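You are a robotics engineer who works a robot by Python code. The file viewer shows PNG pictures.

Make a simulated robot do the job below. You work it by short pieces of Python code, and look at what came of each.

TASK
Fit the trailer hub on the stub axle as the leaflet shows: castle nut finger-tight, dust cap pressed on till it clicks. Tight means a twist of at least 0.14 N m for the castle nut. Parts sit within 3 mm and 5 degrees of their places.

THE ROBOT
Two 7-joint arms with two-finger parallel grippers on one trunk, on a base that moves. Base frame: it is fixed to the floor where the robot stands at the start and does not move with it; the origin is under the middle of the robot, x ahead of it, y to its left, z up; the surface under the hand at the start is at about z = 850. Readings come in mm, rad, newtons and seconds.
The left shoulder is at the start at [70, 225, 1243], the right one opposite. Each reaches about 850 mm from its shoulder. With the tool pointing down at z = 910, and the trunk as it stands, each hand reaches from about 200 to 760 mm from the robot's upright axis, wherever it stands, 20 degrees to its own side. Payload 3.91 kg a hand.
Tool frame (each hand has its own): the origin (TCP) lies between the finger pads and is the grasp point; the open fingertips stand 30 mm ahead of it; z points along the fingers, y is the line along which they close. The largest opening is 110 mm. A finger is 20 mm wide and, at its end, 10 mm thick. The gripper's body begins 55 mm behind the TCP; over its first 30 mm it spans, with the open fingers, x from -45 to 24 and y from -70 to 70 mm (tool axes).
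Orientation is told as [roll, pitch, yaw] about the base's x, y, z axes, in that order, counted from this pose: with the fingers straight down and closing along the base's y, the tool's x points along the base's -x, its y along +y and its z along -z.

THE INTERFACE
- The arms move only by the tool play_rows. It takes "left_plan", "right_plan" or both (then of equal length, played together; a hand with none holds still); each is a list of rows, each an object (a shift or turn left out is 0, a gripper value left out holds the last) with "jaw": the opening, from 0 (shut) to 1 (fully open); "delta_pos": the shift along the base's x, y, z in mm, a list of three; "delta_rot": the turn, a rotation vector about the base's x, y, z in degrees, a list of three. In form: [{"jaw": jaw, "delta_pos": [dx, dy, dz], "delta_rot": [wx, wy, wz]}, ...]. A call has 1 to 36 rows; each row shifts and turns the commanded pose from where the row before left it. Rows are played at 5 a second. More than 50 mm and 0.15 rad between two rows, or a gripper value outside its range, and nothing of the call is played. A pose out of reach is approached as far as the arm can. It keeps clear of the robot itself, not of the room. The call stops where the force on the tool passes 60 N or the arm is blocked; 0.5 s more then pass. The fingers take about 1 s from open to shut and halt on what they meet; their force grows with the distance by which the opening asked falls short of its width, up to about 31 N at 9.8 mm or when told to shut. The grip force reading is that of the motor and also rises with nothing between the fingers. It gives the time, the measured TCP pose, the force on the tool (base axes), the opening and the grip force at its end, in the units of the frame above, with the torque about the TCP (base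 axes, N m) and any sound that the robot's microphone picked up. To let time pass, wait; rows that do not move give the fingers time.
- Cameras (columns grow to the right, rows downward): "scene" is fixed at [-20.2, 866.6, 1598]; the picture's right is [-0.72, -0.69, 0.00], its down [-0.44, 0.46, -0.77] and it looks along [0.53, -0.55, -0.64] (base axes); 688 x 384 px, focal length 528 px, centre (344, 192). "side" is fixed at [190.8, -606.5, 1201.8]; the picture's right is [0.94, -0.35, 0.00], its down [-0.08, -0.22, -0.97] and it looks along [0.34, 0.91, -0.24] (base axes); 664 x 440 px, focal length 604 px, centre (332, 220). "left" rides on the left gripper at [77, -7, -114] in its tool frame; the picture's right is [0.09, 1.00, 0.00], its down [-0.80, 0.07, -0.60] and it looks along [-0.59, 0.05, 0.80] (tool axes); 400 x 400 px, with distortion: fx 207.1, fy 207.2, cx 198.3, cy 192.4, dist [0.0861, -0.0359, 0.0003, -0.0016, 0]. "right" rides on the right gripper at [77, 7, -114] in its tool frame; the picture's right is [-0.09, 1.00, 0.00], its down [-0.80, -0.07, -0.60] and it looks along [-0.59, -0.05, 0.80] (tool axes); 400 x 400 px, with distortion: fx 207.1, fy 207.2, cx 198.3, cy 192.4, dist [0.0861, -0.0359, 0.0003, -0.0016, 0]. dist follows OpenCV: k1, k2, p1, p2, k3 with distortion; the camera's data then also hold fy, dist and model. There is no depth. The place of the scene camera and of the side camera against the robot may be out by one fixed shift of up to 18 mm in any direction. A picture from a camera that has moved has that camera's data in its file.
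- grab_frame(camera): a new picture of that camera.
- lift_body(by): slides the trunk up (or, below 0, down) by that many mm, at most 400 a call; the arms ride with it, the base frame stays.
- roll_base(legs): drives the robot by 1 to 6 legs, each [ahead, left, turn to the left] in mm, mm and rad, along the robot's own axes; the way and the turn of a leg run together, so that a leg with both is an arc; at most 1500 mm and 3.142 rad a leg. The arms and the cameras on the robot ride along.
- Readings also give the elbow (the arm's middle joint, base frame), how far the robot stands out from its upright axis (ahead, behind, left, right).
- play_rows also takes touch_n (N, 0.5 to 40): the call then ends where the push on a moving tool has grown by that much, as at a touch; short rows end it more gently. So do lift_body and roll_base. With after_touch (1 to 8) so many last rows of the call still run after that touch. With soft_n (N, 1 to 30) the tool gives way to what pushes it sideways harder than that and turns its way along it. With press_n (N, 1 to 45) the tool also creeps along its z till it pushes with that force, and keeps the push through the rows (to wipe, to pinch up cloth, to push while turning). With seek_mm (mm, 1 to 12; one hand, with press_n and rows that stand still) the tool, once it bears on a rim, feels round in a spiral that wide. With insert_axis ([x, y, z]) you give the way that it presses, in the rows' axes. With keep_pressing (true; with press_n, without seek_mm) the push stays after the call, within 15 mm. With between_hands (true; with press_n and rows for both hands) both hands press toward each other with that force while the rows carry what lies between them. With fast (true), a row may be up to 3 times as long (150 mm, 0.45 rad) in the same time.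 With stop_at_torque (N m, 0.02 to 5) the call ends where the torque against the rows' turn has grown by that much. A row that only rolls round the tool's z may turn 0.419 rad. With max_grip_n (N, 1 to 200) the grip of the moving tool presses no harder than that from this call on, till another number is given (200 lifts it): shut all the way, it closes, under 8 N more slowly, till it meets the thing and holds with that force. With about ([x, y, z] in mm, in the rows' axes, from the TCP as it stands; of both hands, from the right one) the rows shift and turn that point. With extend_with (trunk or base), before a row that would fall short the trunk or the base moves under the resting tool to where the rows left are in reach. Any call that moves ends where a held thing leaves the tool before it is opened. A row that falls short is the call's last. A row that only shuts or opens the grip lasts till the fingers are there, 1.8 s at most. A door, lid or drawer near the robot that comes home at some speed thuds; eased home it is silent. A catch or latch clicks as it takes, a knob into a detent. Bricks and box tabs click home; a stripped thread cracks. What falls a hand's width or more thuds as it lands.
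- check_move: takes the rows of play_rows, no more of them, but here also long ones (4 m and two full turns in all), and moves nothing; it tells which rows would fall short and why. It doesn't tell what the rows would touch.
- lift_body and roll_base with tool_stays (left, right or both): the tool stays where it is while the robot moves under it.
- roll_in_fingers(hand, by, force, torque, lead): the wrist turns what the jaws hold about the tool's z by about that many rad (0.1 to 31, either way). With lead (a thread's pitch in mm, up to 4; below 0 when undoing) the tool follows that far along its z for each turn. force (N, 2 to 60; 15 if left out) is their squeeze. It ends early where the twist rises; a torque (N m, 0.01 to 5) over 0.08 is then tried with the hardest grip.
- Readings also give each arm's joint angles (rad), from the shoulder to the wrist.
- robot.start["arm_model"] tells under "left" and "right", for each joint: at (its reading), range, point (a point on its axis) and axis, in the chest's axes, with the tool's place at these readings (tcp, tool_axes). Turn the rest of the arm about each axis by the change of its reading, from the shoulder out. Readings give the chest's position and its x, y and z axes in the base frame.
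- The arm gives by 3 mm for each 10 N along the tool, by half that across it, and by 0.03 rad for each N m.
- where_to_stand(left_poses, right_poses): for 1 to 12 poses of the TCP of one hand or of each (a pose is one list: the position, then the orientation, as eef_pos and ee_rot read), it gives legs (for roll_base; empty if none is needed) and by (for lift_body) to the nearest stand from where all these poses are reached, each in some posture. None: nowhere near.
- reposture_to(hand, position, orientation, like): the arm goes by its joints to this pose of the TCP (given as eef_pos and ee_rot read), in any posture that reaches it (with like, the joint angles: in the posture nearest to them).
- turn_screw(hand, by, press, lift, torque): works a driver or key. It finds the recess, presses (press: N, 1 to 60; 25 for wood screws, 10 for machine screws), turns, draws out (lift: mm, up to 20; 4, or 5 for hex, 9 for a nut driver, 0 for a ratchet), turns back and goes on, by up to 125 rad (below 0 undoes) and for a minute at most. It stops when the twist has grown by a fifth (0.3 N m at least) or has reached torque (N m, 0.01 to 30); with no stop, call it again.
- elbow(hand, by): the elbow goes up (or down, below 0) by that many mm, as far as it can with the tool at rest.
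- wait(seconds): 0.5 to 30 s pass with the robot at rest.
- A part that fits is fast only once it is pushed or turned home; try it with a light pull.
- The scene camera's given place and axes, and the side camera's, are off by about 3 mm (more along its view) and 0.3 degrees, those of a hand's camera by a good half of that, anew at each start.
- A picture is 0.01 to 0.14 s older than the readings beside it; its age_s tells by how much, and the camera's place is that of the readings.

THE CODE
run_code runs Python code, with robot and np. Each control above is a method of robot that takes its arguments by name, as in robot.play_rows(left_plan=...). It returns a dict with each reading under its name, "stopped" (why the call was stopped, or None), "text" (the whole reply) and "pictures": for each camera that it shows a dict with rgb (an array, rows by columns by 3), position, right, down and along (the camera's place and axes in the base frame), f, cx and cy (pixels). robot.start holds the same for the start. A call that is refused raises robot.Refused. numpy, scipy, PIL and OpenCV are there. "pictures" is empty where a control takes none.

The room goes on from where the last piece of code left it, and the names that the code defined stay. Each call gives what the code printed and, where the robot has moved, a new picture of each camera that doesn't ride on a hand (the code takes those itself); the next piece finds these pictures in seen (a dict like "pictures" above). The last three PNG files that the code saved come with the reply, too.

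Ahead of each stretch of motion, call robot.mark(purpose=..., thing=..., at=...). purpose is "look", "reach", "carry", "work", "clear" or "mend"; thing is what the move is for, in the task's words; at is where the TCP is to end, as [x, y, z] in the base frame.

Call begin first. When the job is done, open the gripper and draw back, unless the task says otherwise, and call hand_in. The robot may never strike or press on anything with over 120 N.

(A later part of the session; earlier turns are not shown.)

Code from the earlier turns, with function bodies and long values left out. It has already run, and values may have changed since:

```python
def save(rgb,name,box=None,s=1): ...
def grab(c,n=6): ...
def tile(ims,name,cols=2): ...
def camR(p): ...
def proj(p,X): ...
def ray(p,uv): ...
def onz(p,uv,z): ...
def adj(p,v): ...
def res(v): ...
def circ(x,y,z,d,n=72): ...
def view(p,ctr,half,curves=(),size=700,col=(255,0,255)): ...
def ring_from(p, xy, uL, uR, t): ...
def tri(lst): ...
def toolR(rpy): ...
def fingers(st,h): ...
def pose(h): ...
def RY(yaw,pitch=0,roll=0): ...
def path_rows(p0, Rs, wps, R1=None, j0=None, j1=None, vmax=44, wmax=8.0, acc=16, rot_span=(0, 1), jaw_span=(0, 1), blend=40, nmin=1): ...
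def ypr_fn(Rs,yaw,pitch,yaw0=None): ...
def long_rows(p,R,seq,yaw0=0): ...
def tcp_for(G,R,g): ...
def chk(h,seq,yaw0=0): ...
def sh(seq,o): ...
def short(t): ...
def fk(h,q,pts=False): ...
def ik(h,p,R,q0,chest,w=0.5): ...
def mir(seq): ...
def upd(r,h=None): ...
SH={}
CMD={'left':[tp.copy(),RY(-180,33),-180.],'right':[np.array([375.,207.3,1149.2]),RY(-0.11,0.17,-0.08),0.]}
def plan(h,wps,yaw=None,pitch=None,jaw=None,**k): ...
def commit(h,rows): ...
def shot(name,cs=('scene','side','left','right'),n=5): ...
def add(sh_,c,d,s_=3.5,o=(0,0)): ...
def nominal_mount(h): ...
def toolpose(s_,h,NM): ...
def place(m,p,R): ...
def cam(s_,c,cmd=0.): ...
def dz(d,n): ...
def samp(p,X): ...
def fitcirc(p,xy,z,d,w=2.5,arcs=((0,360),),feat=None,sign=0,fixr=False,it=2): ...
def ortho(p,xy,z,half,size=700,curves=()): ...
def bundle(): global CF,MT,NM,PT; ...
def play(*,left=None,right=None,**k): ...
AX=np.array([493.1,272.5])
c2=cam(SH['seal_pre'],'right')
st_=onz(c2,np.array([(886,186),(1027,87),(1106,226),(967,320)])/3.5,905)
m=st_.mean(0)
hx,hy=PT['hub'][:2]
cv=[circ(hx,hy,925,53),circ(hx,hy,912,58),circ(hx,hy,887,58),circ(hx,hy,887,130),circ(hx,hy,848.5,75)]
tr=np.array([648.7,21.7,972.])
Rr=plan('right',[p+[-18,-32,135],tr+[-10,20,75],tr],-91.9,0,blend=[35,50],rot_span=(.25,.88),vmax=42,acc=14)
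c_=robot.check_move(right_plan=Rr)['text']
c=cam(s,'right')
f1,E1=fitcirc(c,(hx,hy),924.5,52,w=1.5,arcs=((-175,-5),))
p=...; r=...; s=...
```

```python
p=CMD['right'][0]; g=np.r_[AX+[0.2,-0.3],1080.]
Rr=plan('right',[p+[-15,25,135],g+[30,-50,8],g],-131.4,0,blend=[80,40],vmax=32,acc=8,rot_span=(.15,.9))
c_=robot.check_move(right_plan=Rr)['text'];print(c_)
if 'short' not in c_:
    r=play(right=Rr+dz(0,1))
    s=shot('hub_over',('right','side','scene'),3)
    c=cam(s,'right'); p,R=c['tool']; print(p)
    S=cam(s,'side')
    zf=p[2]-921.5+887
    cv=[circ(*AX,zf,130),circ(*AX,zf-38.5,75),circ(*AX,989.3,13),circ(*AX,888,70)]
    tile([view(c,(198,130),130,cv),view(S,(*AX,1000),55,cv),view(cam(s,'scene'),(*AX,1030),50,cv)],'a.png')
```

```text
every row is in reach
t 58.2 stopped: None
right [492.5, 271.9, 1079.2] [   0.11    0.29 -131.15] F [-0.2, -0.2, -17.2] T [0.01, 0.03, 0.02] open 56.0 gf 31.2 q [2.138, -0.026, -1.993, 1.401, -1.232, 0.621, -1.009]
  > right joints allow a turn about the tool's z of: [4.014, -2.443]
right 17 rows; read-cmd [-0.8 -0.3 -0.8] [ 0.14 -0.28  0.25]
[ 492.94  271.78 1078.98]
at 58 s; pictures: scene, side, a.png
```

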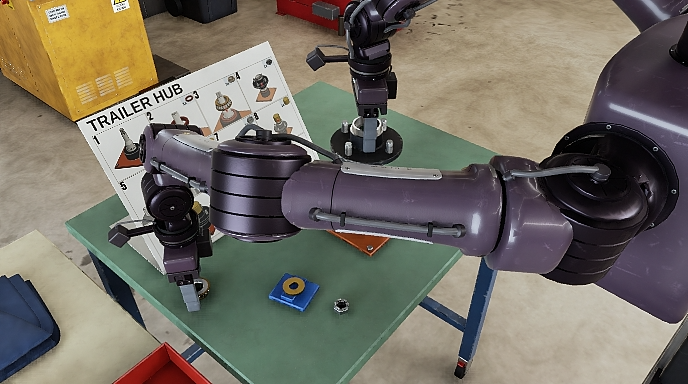

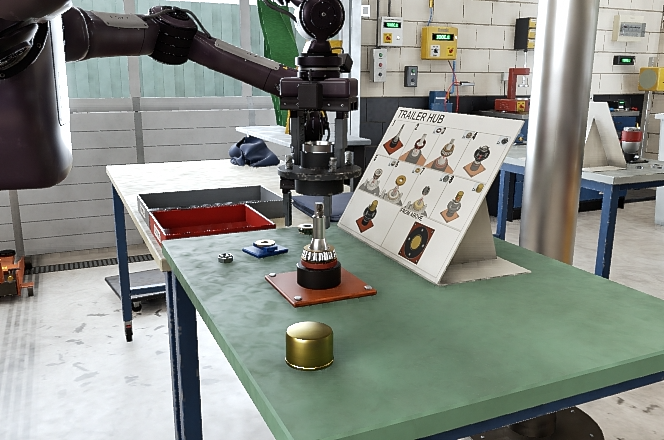

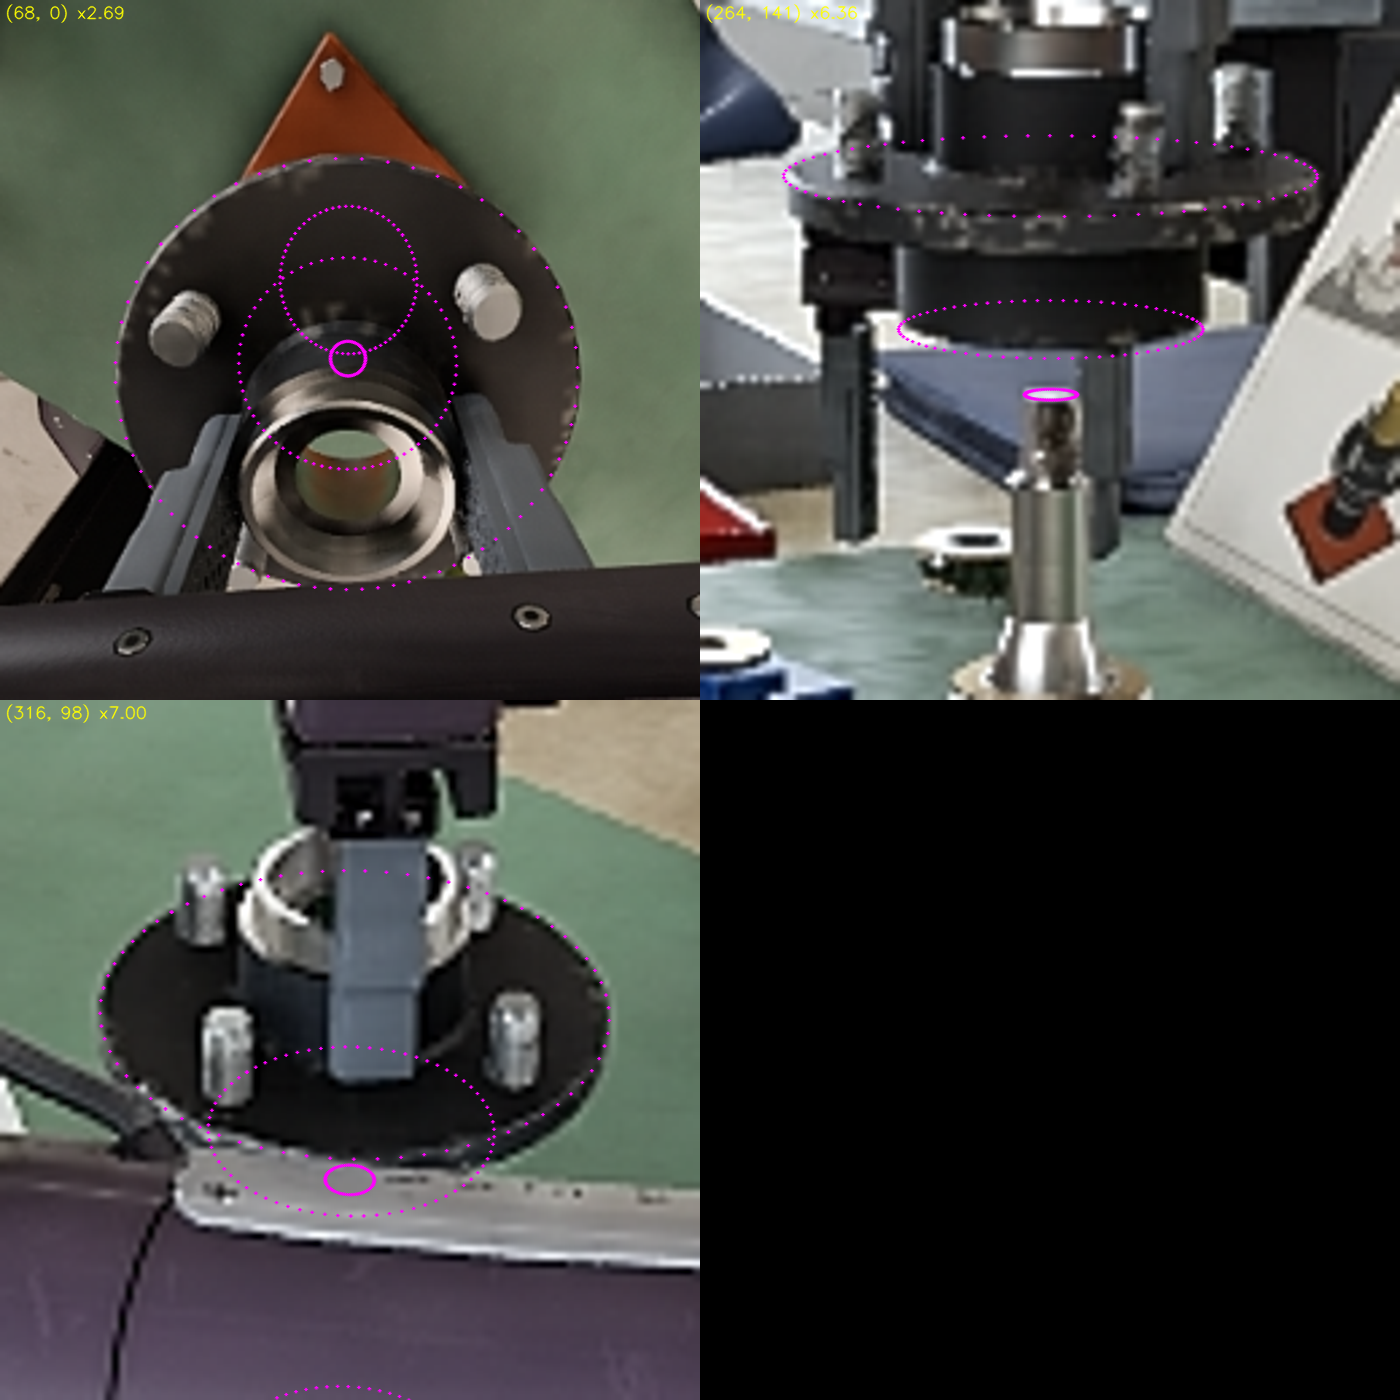

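```python
robot.mark(purpose='carry',thing='hub',at=[493.1,272.4,963])
r=play(right=dz(-5,17),touch_n=6)
s=shot('hub_low',('right','side'),3)
c=cam(s,'right'); p,R=c['tool']; print(p)
zf=p[2]-921.5+887; zt=zf+37.5
cv=[circ(*AX,zf,130),circ(*AX,zf-37,75),circ(*AX,989.3,13),circ(*AX,zt,52)]
f1,E1=fitcirc(c,AX,zt,52,w=1.5,arcs=((140,300),)); f2,E2=fitcirc(c,AX,989.3,13,w=1); print(f1,f2)
tile([ortho(c,AX,zt,35,curves=[E1,E2]),view(cam(s,'side'),(*AX,940),55,cv)],'a.png')
```

```text
t 62.5 stopped: None
right [491.9, 271.8, 996.1] [   0.11    0.29 -131.15] F [-0.3, 0.5, -18.3] T [-0.02, -0.03, 0.0] open 56.0 gf 30.6 q [1.983, -0.035, -2.056, 1.422, -1.127, 0.469, -0.958]
  > right joints allow a turn about the tool's z of: [4.014, -2.443]
right 17 rows; read-cmd [-1.4 -0.4  1.1] [ 0.14 -0.28  0.25]
[492.34 271.61 995.92]
[492.16 271.47  52.28   0.17] [492.95 271.37  12.95   0.07]
at 63 s; pictures: scene, side, a.png
```

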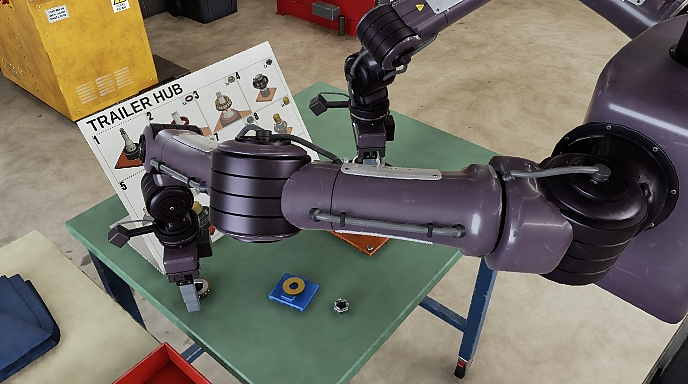

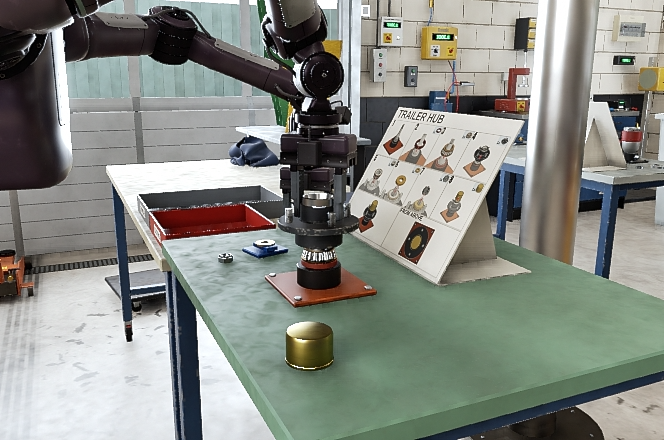

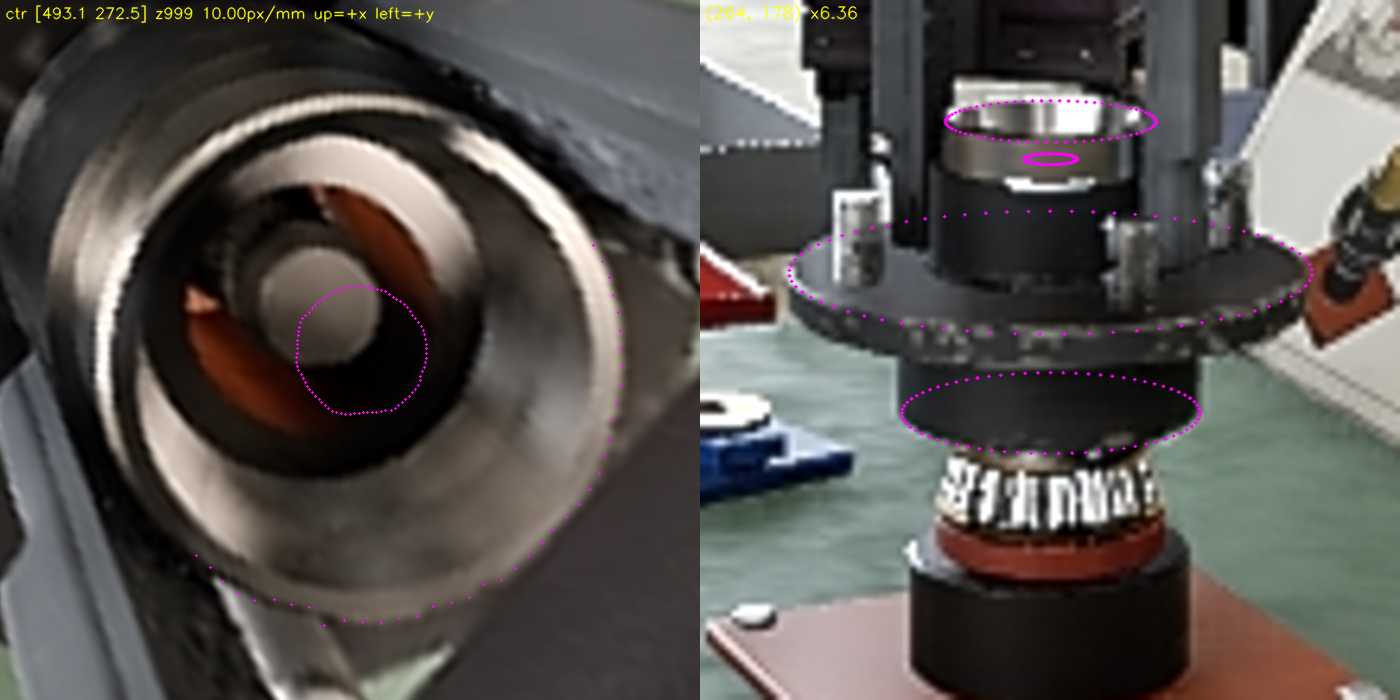

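```python
r=play(right=[{'delta_pos':[0.8,-0.1,-4]}]+dz(-4,4)+dz(-2,11),touch_n=16)
s=shot('hub_seat',('right','side'),3)
c=cam(s,'right'); p,R=c['tool']; print(p); CMD['right'][0][2]=p[2]
zf=p[2]-921.5+887; zt=zf+37.5
cv=[circ(*AX,zf,130),circ(*AX,zf-37,75),circ(*AX,989.3,13),circ(*AX,zt,52)]
f1,E1=fitcirc(c,AX,zt,52,w=1.5,arcs=((140,200),(250,300))); print(f1)
tile([ortho(c,AX,zt,35,curves=[E1]),view(cam(s,'side'),(*AX,930),55,cv)],'a.png')
```

```text
t 66.2 stopped: stopped in row 16 (right hand): the force on the tool changed by as much as was asked; the commanded pose now lies on the row's line, as far along as the tool got
right [492.2, 271.6, 962.2] [   0.06    0.4  -131.15] F [-0.3, -0.4, -14.7] T [0.05, 0.01, 0.03] open 56.0 gf 30.8 q [1.913, -0.049, -2.087, 1.401, -1.091, 0.415, -0.96]
  > right joints allow a turn about the tool's z of: [4.189, -2.443]
  > stopped in row 16 (right hand): the force on the tool changed by as much as was asked; the commanded pose now lies on the row's line, as far along as the tool got
right 16 rows; read-cmd [-1.9 -0.5  9.2] [ 0.26 -0.31  0.25]
[493.14 271.58 961.91]
[492.57 270.8   51.03   0.15]
at 66 s; pictures: scene, side, a.png
```

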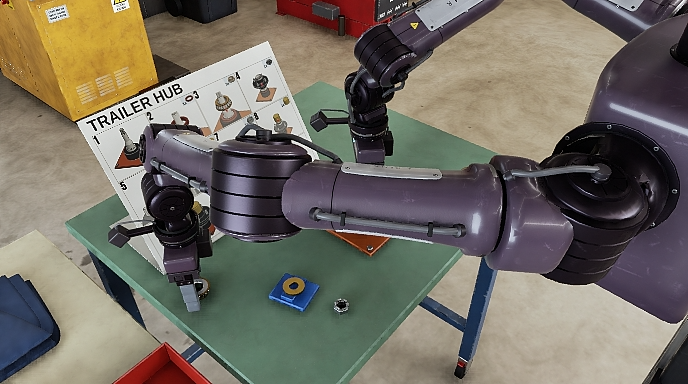

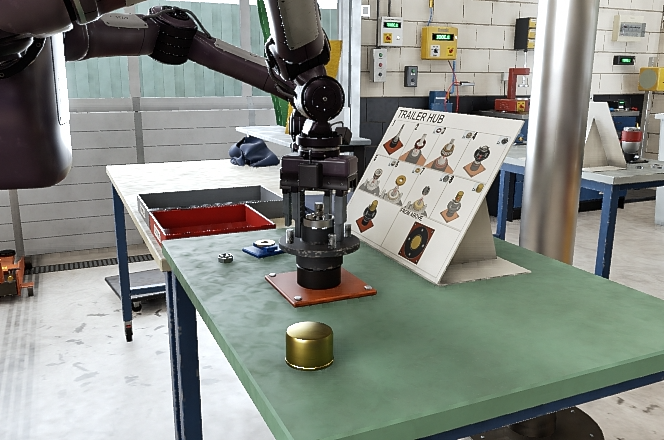

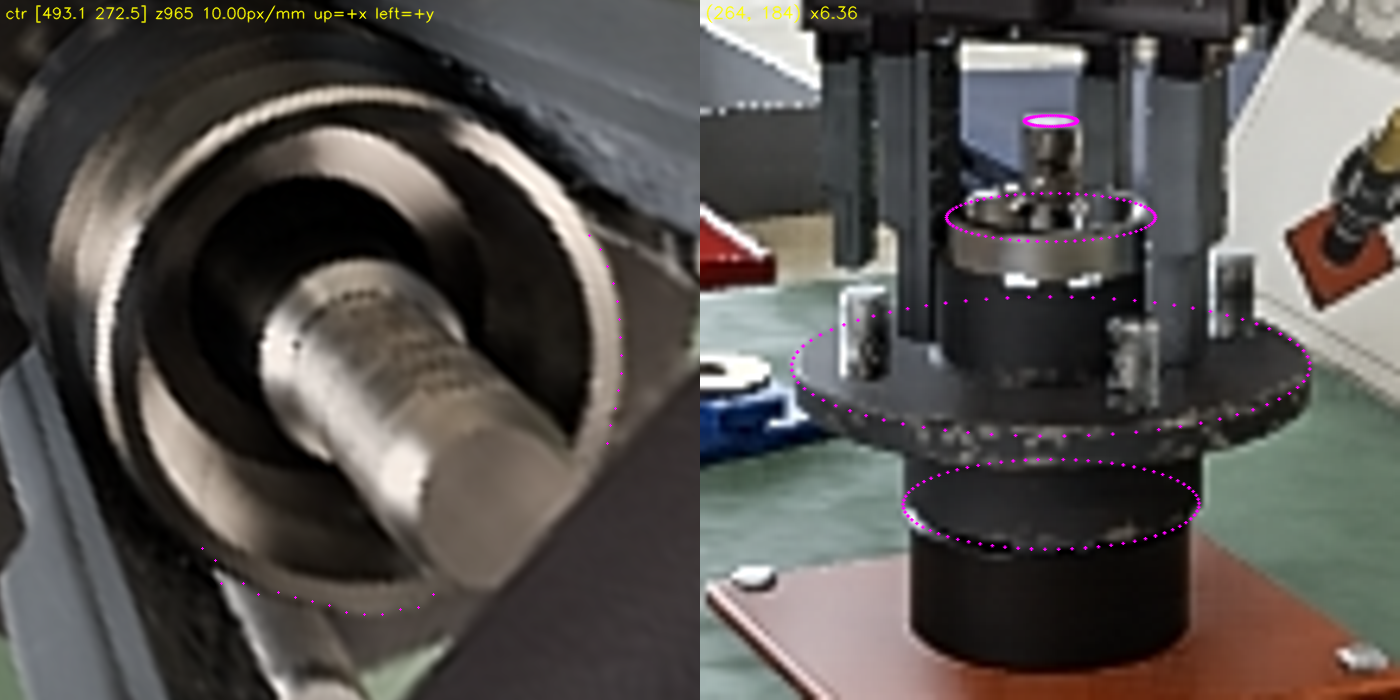

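```python
tr=np.array([515,50,1040.])
robot.mark(purpose='clear',thing='hub',at=tr.tolist())
r=play(right=dz(-2,2)+[{'jaw':80/110}])
CMD['left'][0]=np.array([583.6,612.2,892.8])
p=CMD['right'][0]
Rr=plan('right',[p+[0,0,95],tr],-160,0,blend=22,rot_span=(.3,1),vmax=40,acc=12)
c_=robot.check_move(right_plan=Rr)['text'];print(c_)
if 'short' not in c_ and r['right_opening']>70:
    r=play(right=Rr)
    robot.mark(purpose='reach',thing='outer bearing',at=[583.6,608.7,890.3])
    r=play(left=plan('left',[(583.6,608.7,890.3)],nmin=2)+[{'jaw':0}],max_grip_n=22)
    s=shot('ob_grip',('left','side','scene'),3)
    c=cam(s,'left'); f1,E1=fitcirc(c,PT['ob'][:2],864,45,feat=(1,-1,0),sign=-1); print(c['tool'][0],f1)
    tile([view(c,PT['ob'],70),view(cam(s,'side'),(*AX,930),55,cv)],'a.png')
```

```text
t 67.3 stopped: None
right [493.6, 271.1, 959.5] [   0.      0.4  -131.61] F [1.4, 0.1, 2.7] T [0.03, -0.03, 0.02] open 79.7 gf 0.1 q [1.904, -0.054, -2.093, 1.382, -1.087, 0.415, -0.962]
  > right joints allow a turn about the tool's z of: [4.189, -2.443]
right 3 rows; read-cmd [-0.5  -1.    1.59] [ 0.3  -0.27 -0.21]
every row is in reach
t 70.6 stopped: None
right [513.5, 48.8, 1041.3] [  -0.17    0.29 -159.8 ] F [0.1, -0.2, 0.6] T [0.0, -0.01, 0.02] open 79.7 gf 0.1 q [2.117, 0.562, -2.131, 1.686, -1.26, 0.421, -0.862]
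  > right joints allow a turn about the tool's z of: [3.84, -2.269]
right 11 rows; read-cmd [-1.5 -1.2  1.3] [ 0.26 -0.21  0.2 ]
t 73.8 stopped: None
left [583.6, 608.1, 888.8] [  -0.06   -0.11 -124.9 ] F [-0.7, -0.4, -0.4] T [0.0, 0.01, 0.0] open 42.3 gf 19.4 q [1.682, 0.717, -2.164, 1.056, -1.147, 0.321, -0.225]
  > left joints allow a turn about the tool's z of: [2.967, -3.491]
left 3 rows; read-cmd [ 0.  -0.6 -1.5] [-0.06  0.11  0.1 ]
[583.41 608.43 888.96] [583.28 607.78  44.44   0.1 ]
at 74 s; pictures: scene, side, a.png
```

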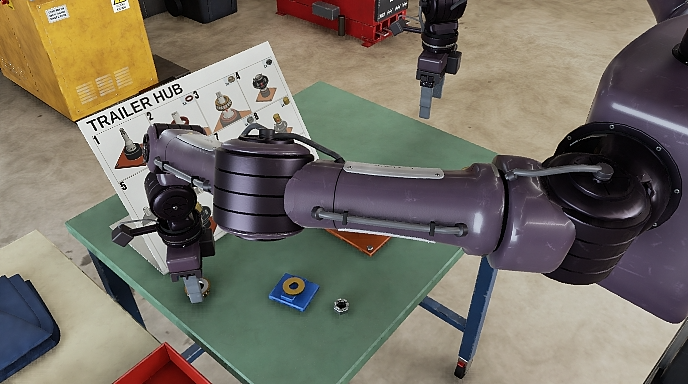

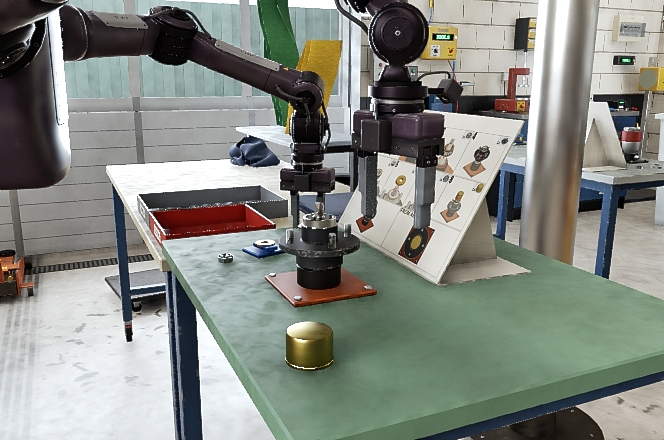

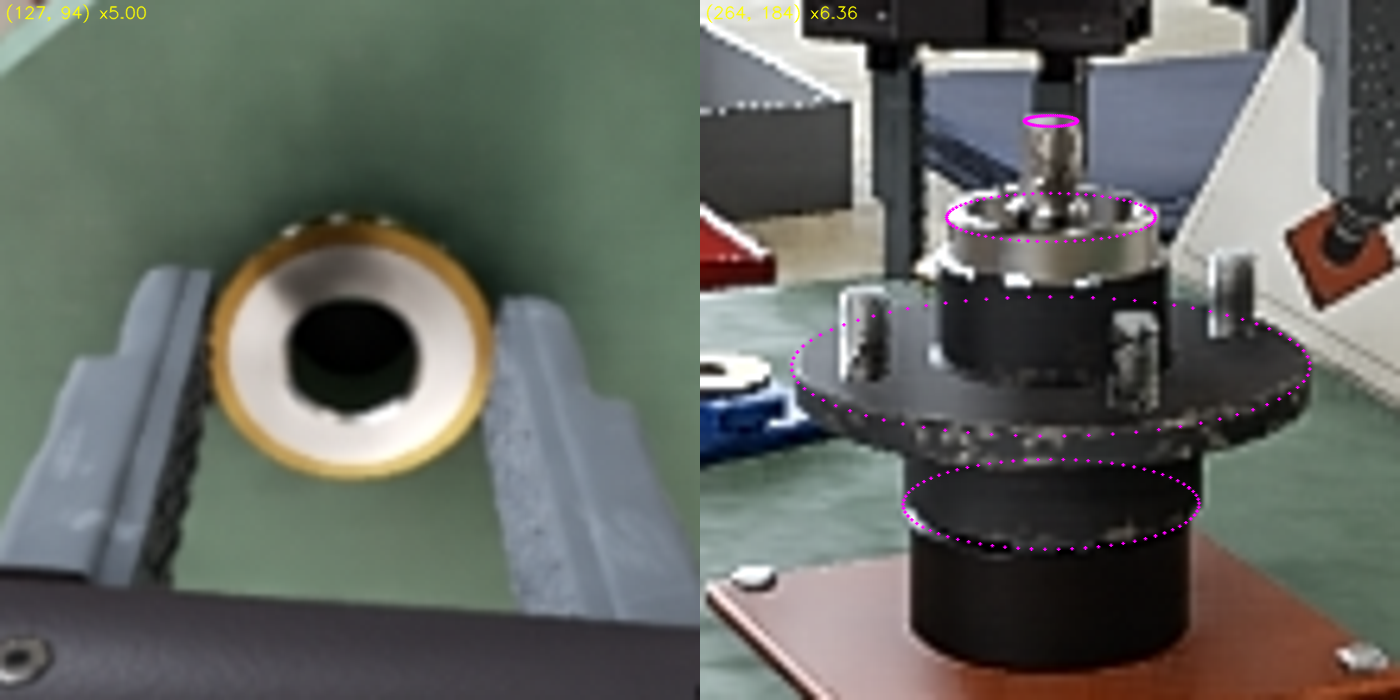

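```python
CMD['left'][0]=np.array([583.5,608.5,889.6])
p=CMD['left'][0]; g=np.r_[AX,1040.]
L=plan('left',[p+[-10,-25,130],g+[12,55,12],g],-125,0,blend=[90,40],vmax=38,acc=9)
c_=robot.check_move(left_plan=L)['text'];print(c_)
if 'short' not in c_:
    robot.mark(purpose='carry',thing='outer bearing',at=g.tolist())
    r=play(left=L+dz(0,1))
    s=shot('ob_over',('left','side','scene'),4)
    c=cam(s,'left'); p,R=c['tool']; zt=p[2]-889.5+864
    f1,E1=fitcirc(c,AX,zt,44.6,feat=(1,0,-1),sign=-1); print(p,f1)
    f2,E2=fitcirc(c,AX,927.5,130,arcs=((-30,140),),feat=(1,0,0),sign=1); print(f2)
    cv=[circ(*AX,zt,44.6),circ(*AX,989.3,13),circ(*AX,965.3,52)]
    tile([view(c,(*AX,990),70,cv),view(cam(s,'side'),(*AX,990),35,cv),view(cam(s,'scene'),(*AX,990),35,cv),ortho(c,AX,965.3,35)],'a.png')
```

```text
every row is in reach
t 78.2 stopped: None
left [492.3, 270.7, 1040.7] [  -0.06   -0.06 -124.9 ] F [-0.8, -0.3, -1.9] T [0.03, -0.01, 0.05] open 42.3 gf 19.5 q [2.049, 0.288, -1.997, 1.632, -1.264, 0.436, 0.709]
  > left joints allow a turn about the tool's z of: [4.014, -2.269]
left 17 rows; read-cmd [-0.8 -1.8  0.7] [-0.01  0.08  0.1 ]
[ 492.65  271.57 1040.89] [492.38 270.64  44.51   0.1 ]
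[493.98 270.83 129.96   0.13]
at 78 s; pictures: scene, side, a.png
```

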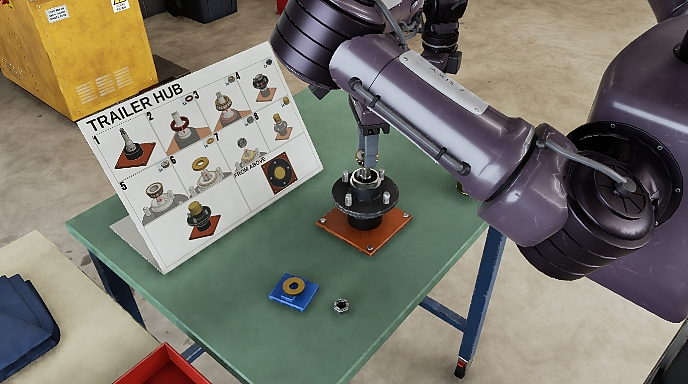

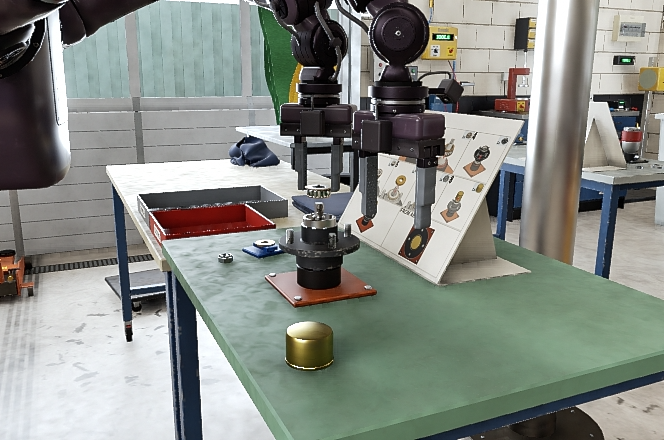

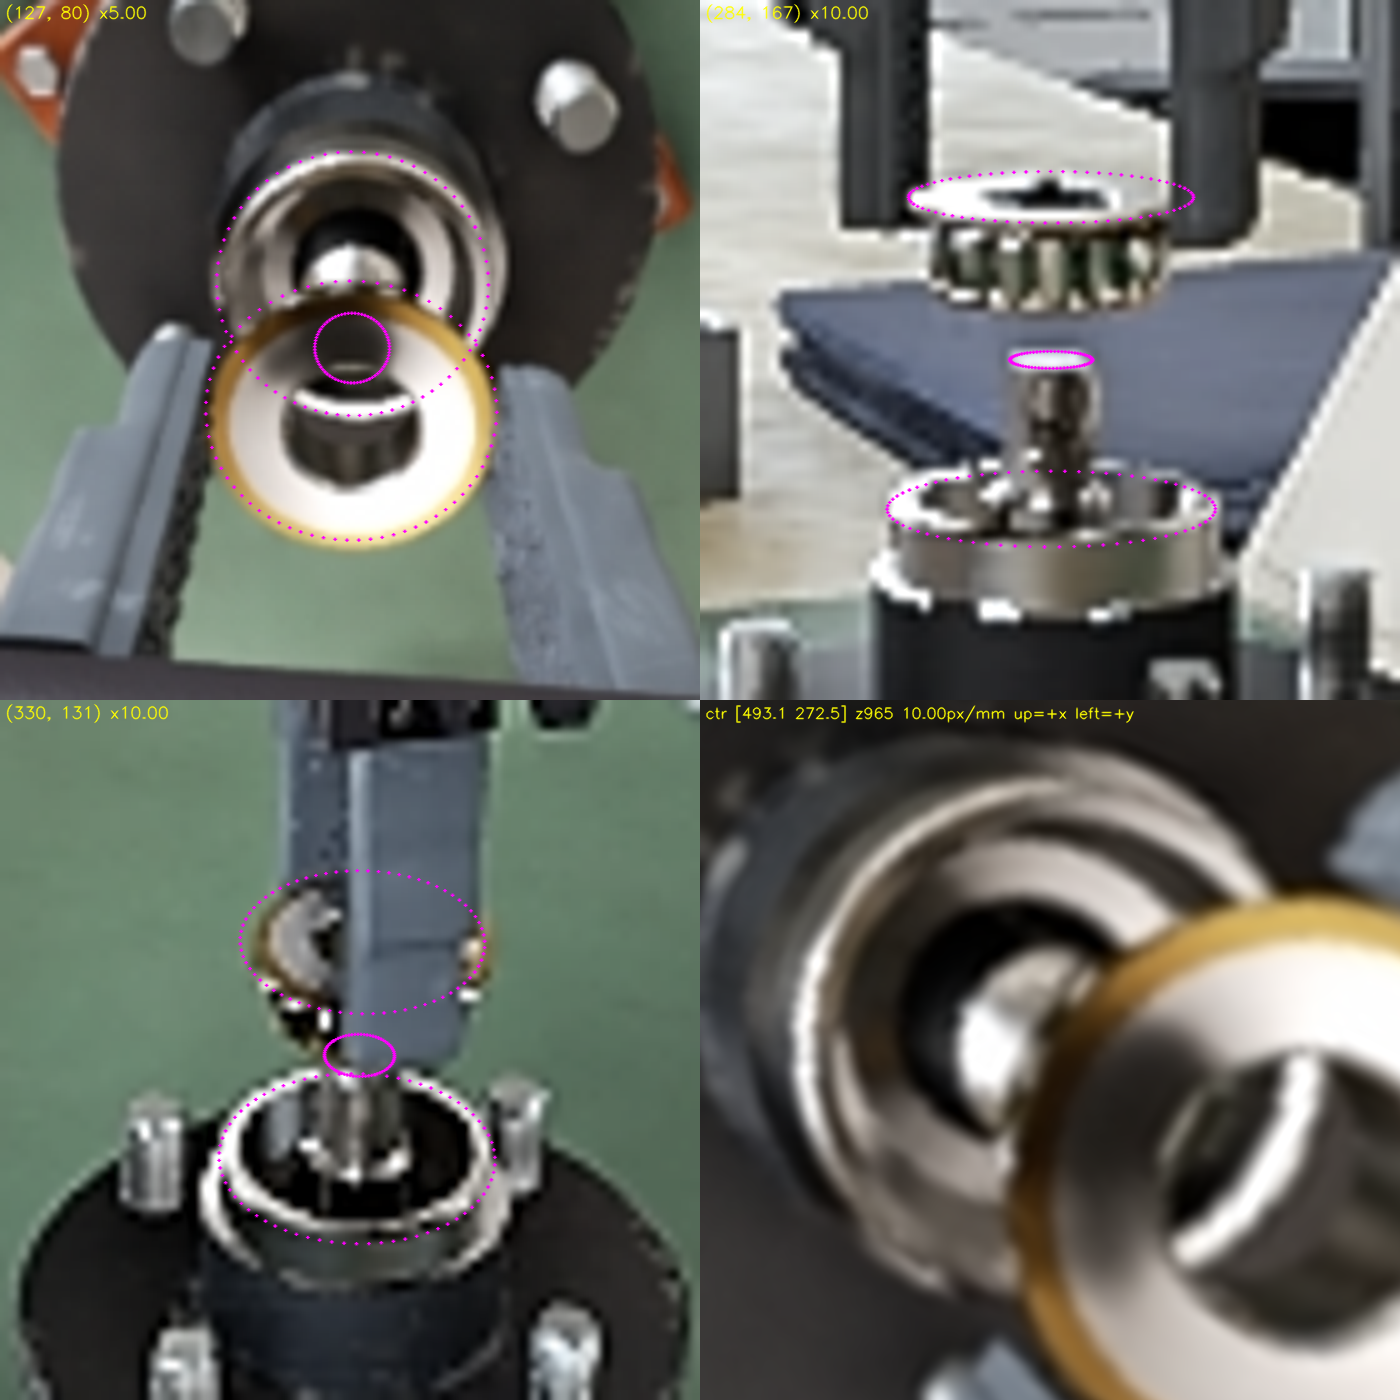

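```python
robot.mark(purpose='carry',thing='outer bearing',at=[493.4,273,996])
r=play(left=[{'delta_pos':[0.7,1.5,-4]}]+dz(-5,4)+dz(-3,2)+dz(-1.5,14),touch_n=6,soft_n=2)
s=shot('ob_seat',('left','side','scene'),4)
c=cam(s,'left'); p,R=c['tool']; zt=p[2]-889.5+864
f1,E1=fitcirc(c,AX,zt,44.6,feat=(1,0,-1),sign=-1); print(p,f1)
cv=[circ(*AX,zt,44.6),circ(*AX,989.3,13)]
tile([view(c,(*AX,975),60,cv),view(cam(s,'side'),(*AX,975),35),view(cam(s,'scene'),(*AX,975),35),ortho(c,AX,zt,35)],'a.png')
```

```text
t 82.4 stopped: stopped in row 19 (left hand): the force on the tool changed by as much as was asked; the commanded pose now lies on the row's line, as far along as the tool got
left [494.1, 273.2, 998.5] [  -0.17   -0.11 -124.9 ] F [-0.6, -1.0, -0.6] T [0.0, 0.03, -0.02] open 42.3 gf 19.7 q [1.963, 0.284, -2.026, 1.625, -1.213, 0.358, 0.712]
  > left joints allow a turn about the tool's z of: [4.014, -2.269]
  > stopped in row 19 (left hand): the force on the tool changed by as much as was asked; the commanded pose now lies on the row's line, as far along as the tool got
left 21 rows; read-cmd [ 0.3 -0.8  9.5] [0.   0.21 0.1 ]
[493.67 273.35 997.94] [493.35 272.39  45.15   0.32]
at 82 s; pictures: scene, side, a.png
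```

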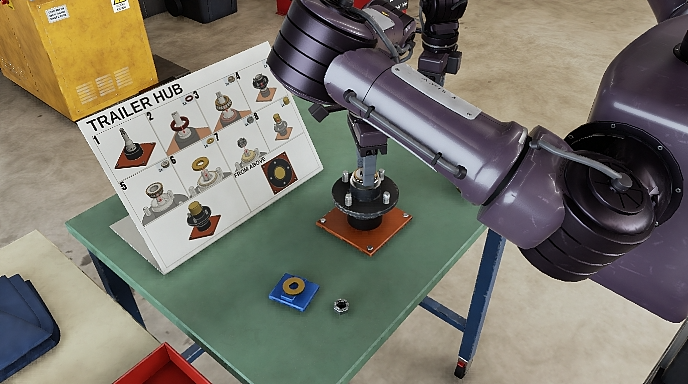

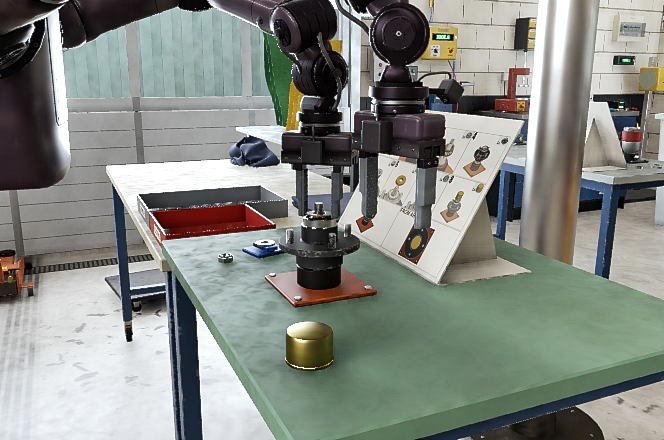

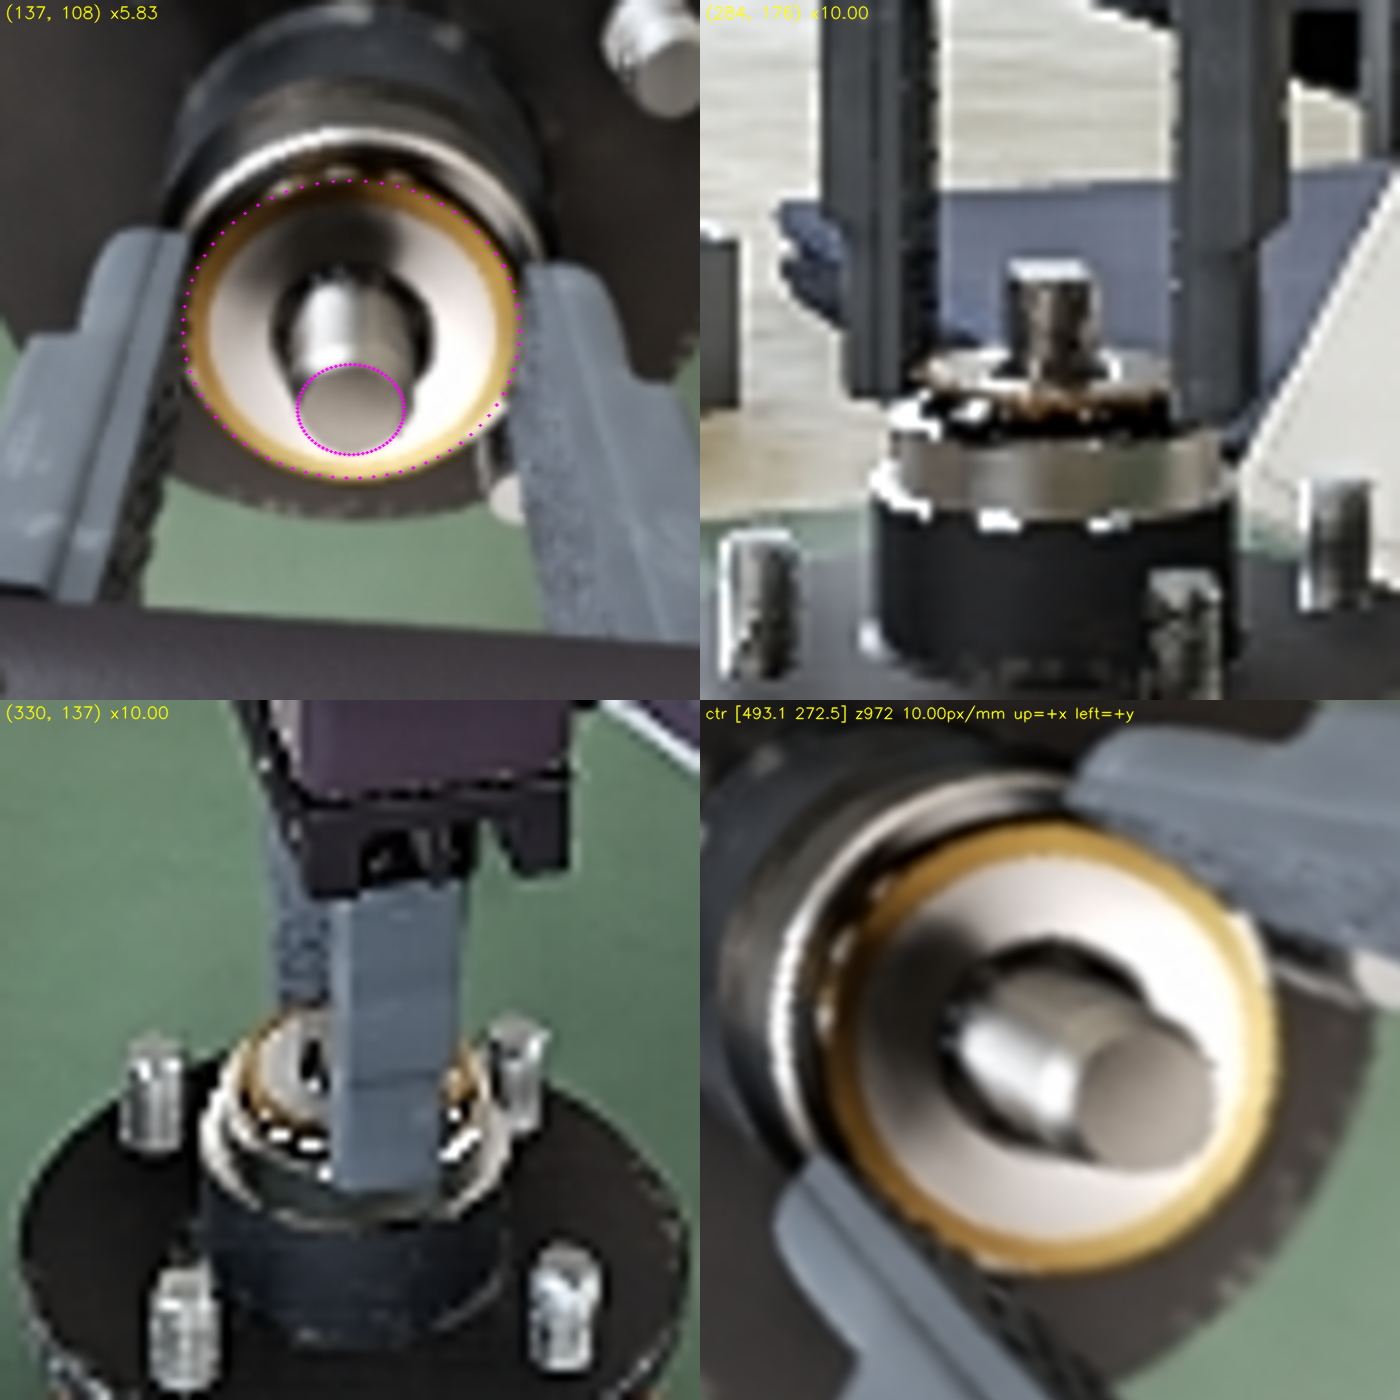

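```python
CMD['left'][0]=c['tool'][0].copy()
add('ob_seat','left',dict(top=(351,409)),5.833,(137,108))
W=PT['washer']
tile([ortho(cam(SH['start'],'scene'),W,W[2],50),ortho(cam(SH['start'],'left'),W,W[2],50),ortho(cam(SH['rolled'],'right'),W,W[2],50),view(cam(SH['start'],'side'),W,28,[circ(*W,42),circ(W[0],W[1],W[2]-3,42)])],'a.png')
```

```text
at 82 s; pictures: a.png
```

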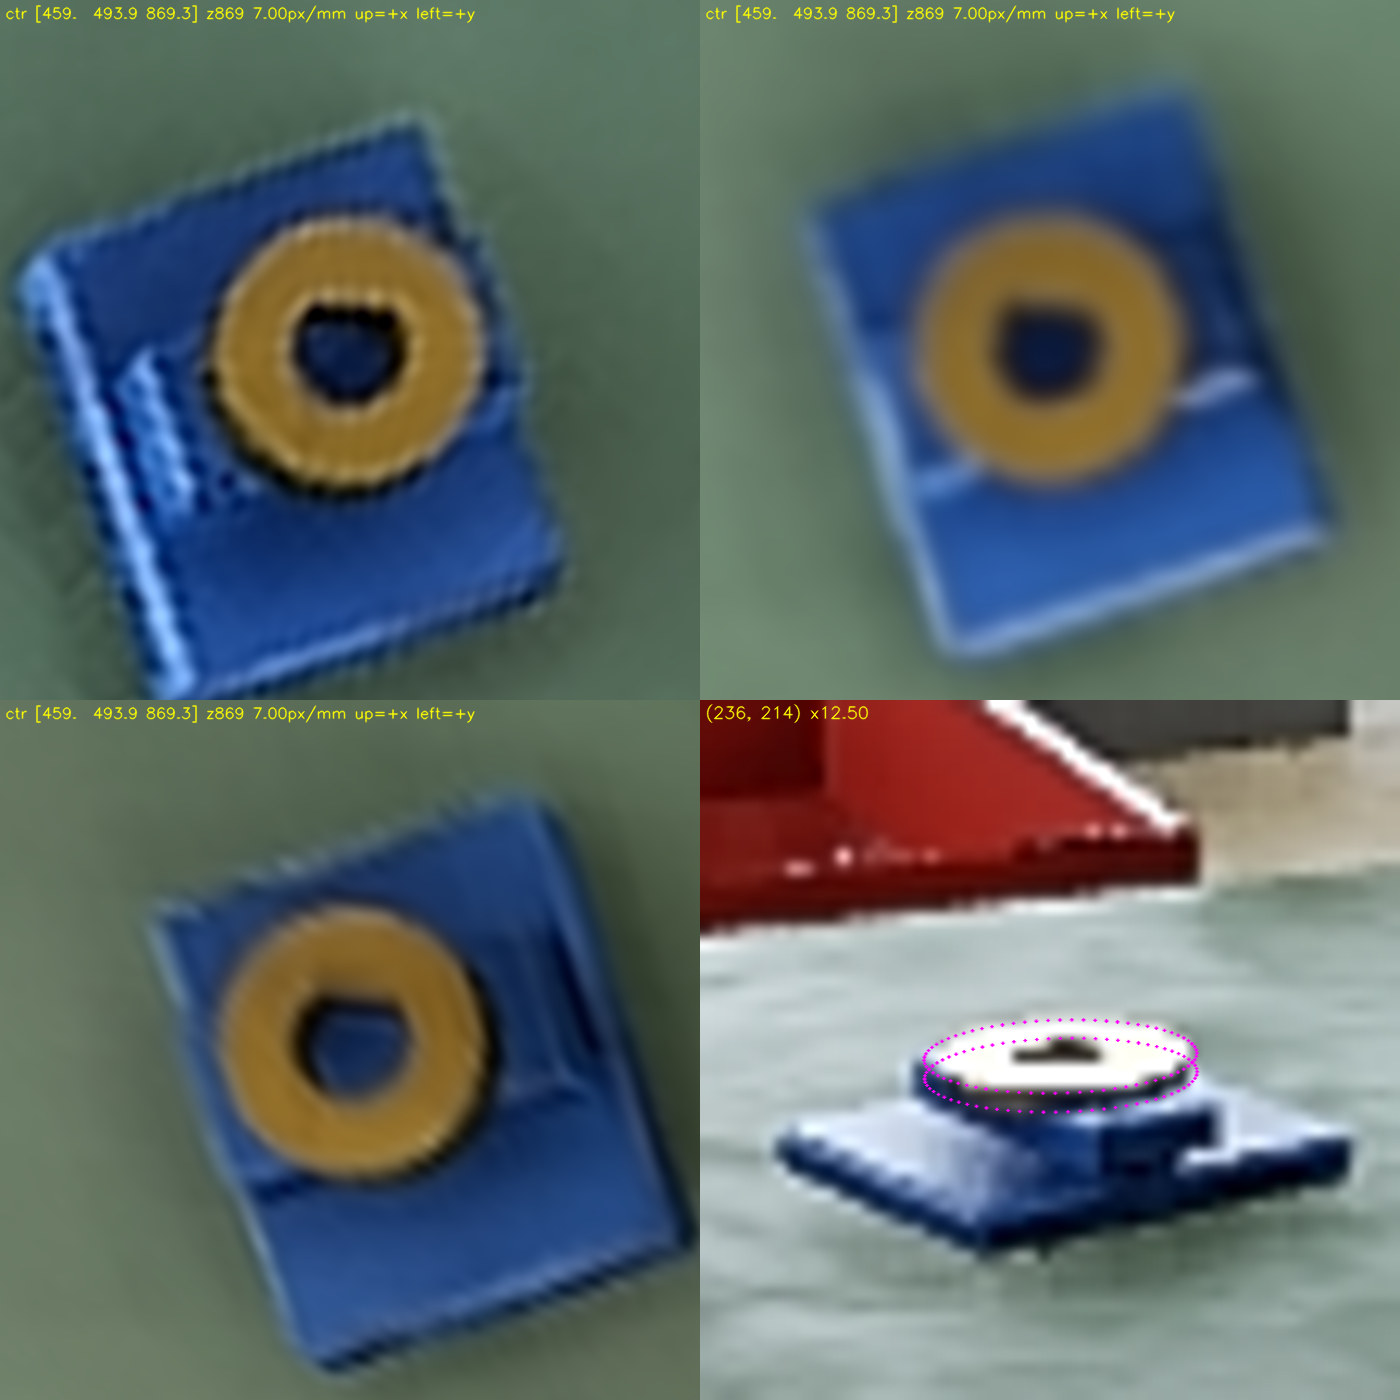

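```python
p=CMD['left'][0]
robot.mark(purpose='clear',thing='outer bearing',at=(p+[0,0,50]).tolist())
r=play(left=[{'jaw':60/110,'delta_pos':[0,0,0.7]}])
p=CMD['left'][0]; tl=np.array([459,493.9,922.])
L=plan('left',[p+[0,0,58],tl+[3,-25,110],tl],-75,0,blend=[25,70],rot_span=(.15,.88),vmax=40,acc=12)
c_=robot.check_move(left_plan=L)['text'];print(c_)
if 'short' not in c_ and r['left_opening']>54:
    robot.mark(purpose='reach',thing='washer',at=[459,493.9,896])
    r=play(left=L+dz(0,1))
    s=shot('w_pre',('left','side','scene'),6)
    c=cam(s,'left'); p,R=c['tool']
    f1,E1=fitcirc(c,W[:2],W[2],40,feat=(1,0.5,-.5),sign=-1); print(p,f1)
    tile([ortho(c,W,W[2],25,curves=[E1]),view(cam(s,'side'),(*AX,975),35),view(cam(s,'scene'),(*AX,975),35),view(cam(s,'side'),W,28)],'a.png')
```

```text
t 83.1 stopped: None
left [493.4, 274.1, 998.5] [   0.29   -0.17 -124.9 ] F [-0.3, -0.2, 0.1] T [-0.04, 0.01, -0.01] open 60.0 gf 0.0 q [1.963, 0.29, -2.025, 1.63, -1.208, 0.353, 0.712]
  > left joints allow a turn about the tool's z of: [4.014, -2.269]
left 1 rows; read-cmd [-0.27  0.75 -0.14] [-0.31 -0.14  0.1 ]
every row is in reach
t 86.5 stopped: None
left [458.5, 494.1, 921.6] [ -0.17   0.   -74.94] F [0.7, 0.0, 0.2] T [-0.01, -0.02, -0.01] open 60.0 gf 0.2 q [1.936, 0.906, -2.239, 1.854, -1.148, 0.112, 1.161]
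  > left joints allow a turn about the tool's z of: [4.189, -1.92]
left 13 rows; read-cmd [-0.5  0.2 -0.4] [-0.04  0.17  0.06]
[459.05 494.62 921.49] [459.9  493.78  38.42   0.01]
at 87 s; pictures: scene, side, a.png
```

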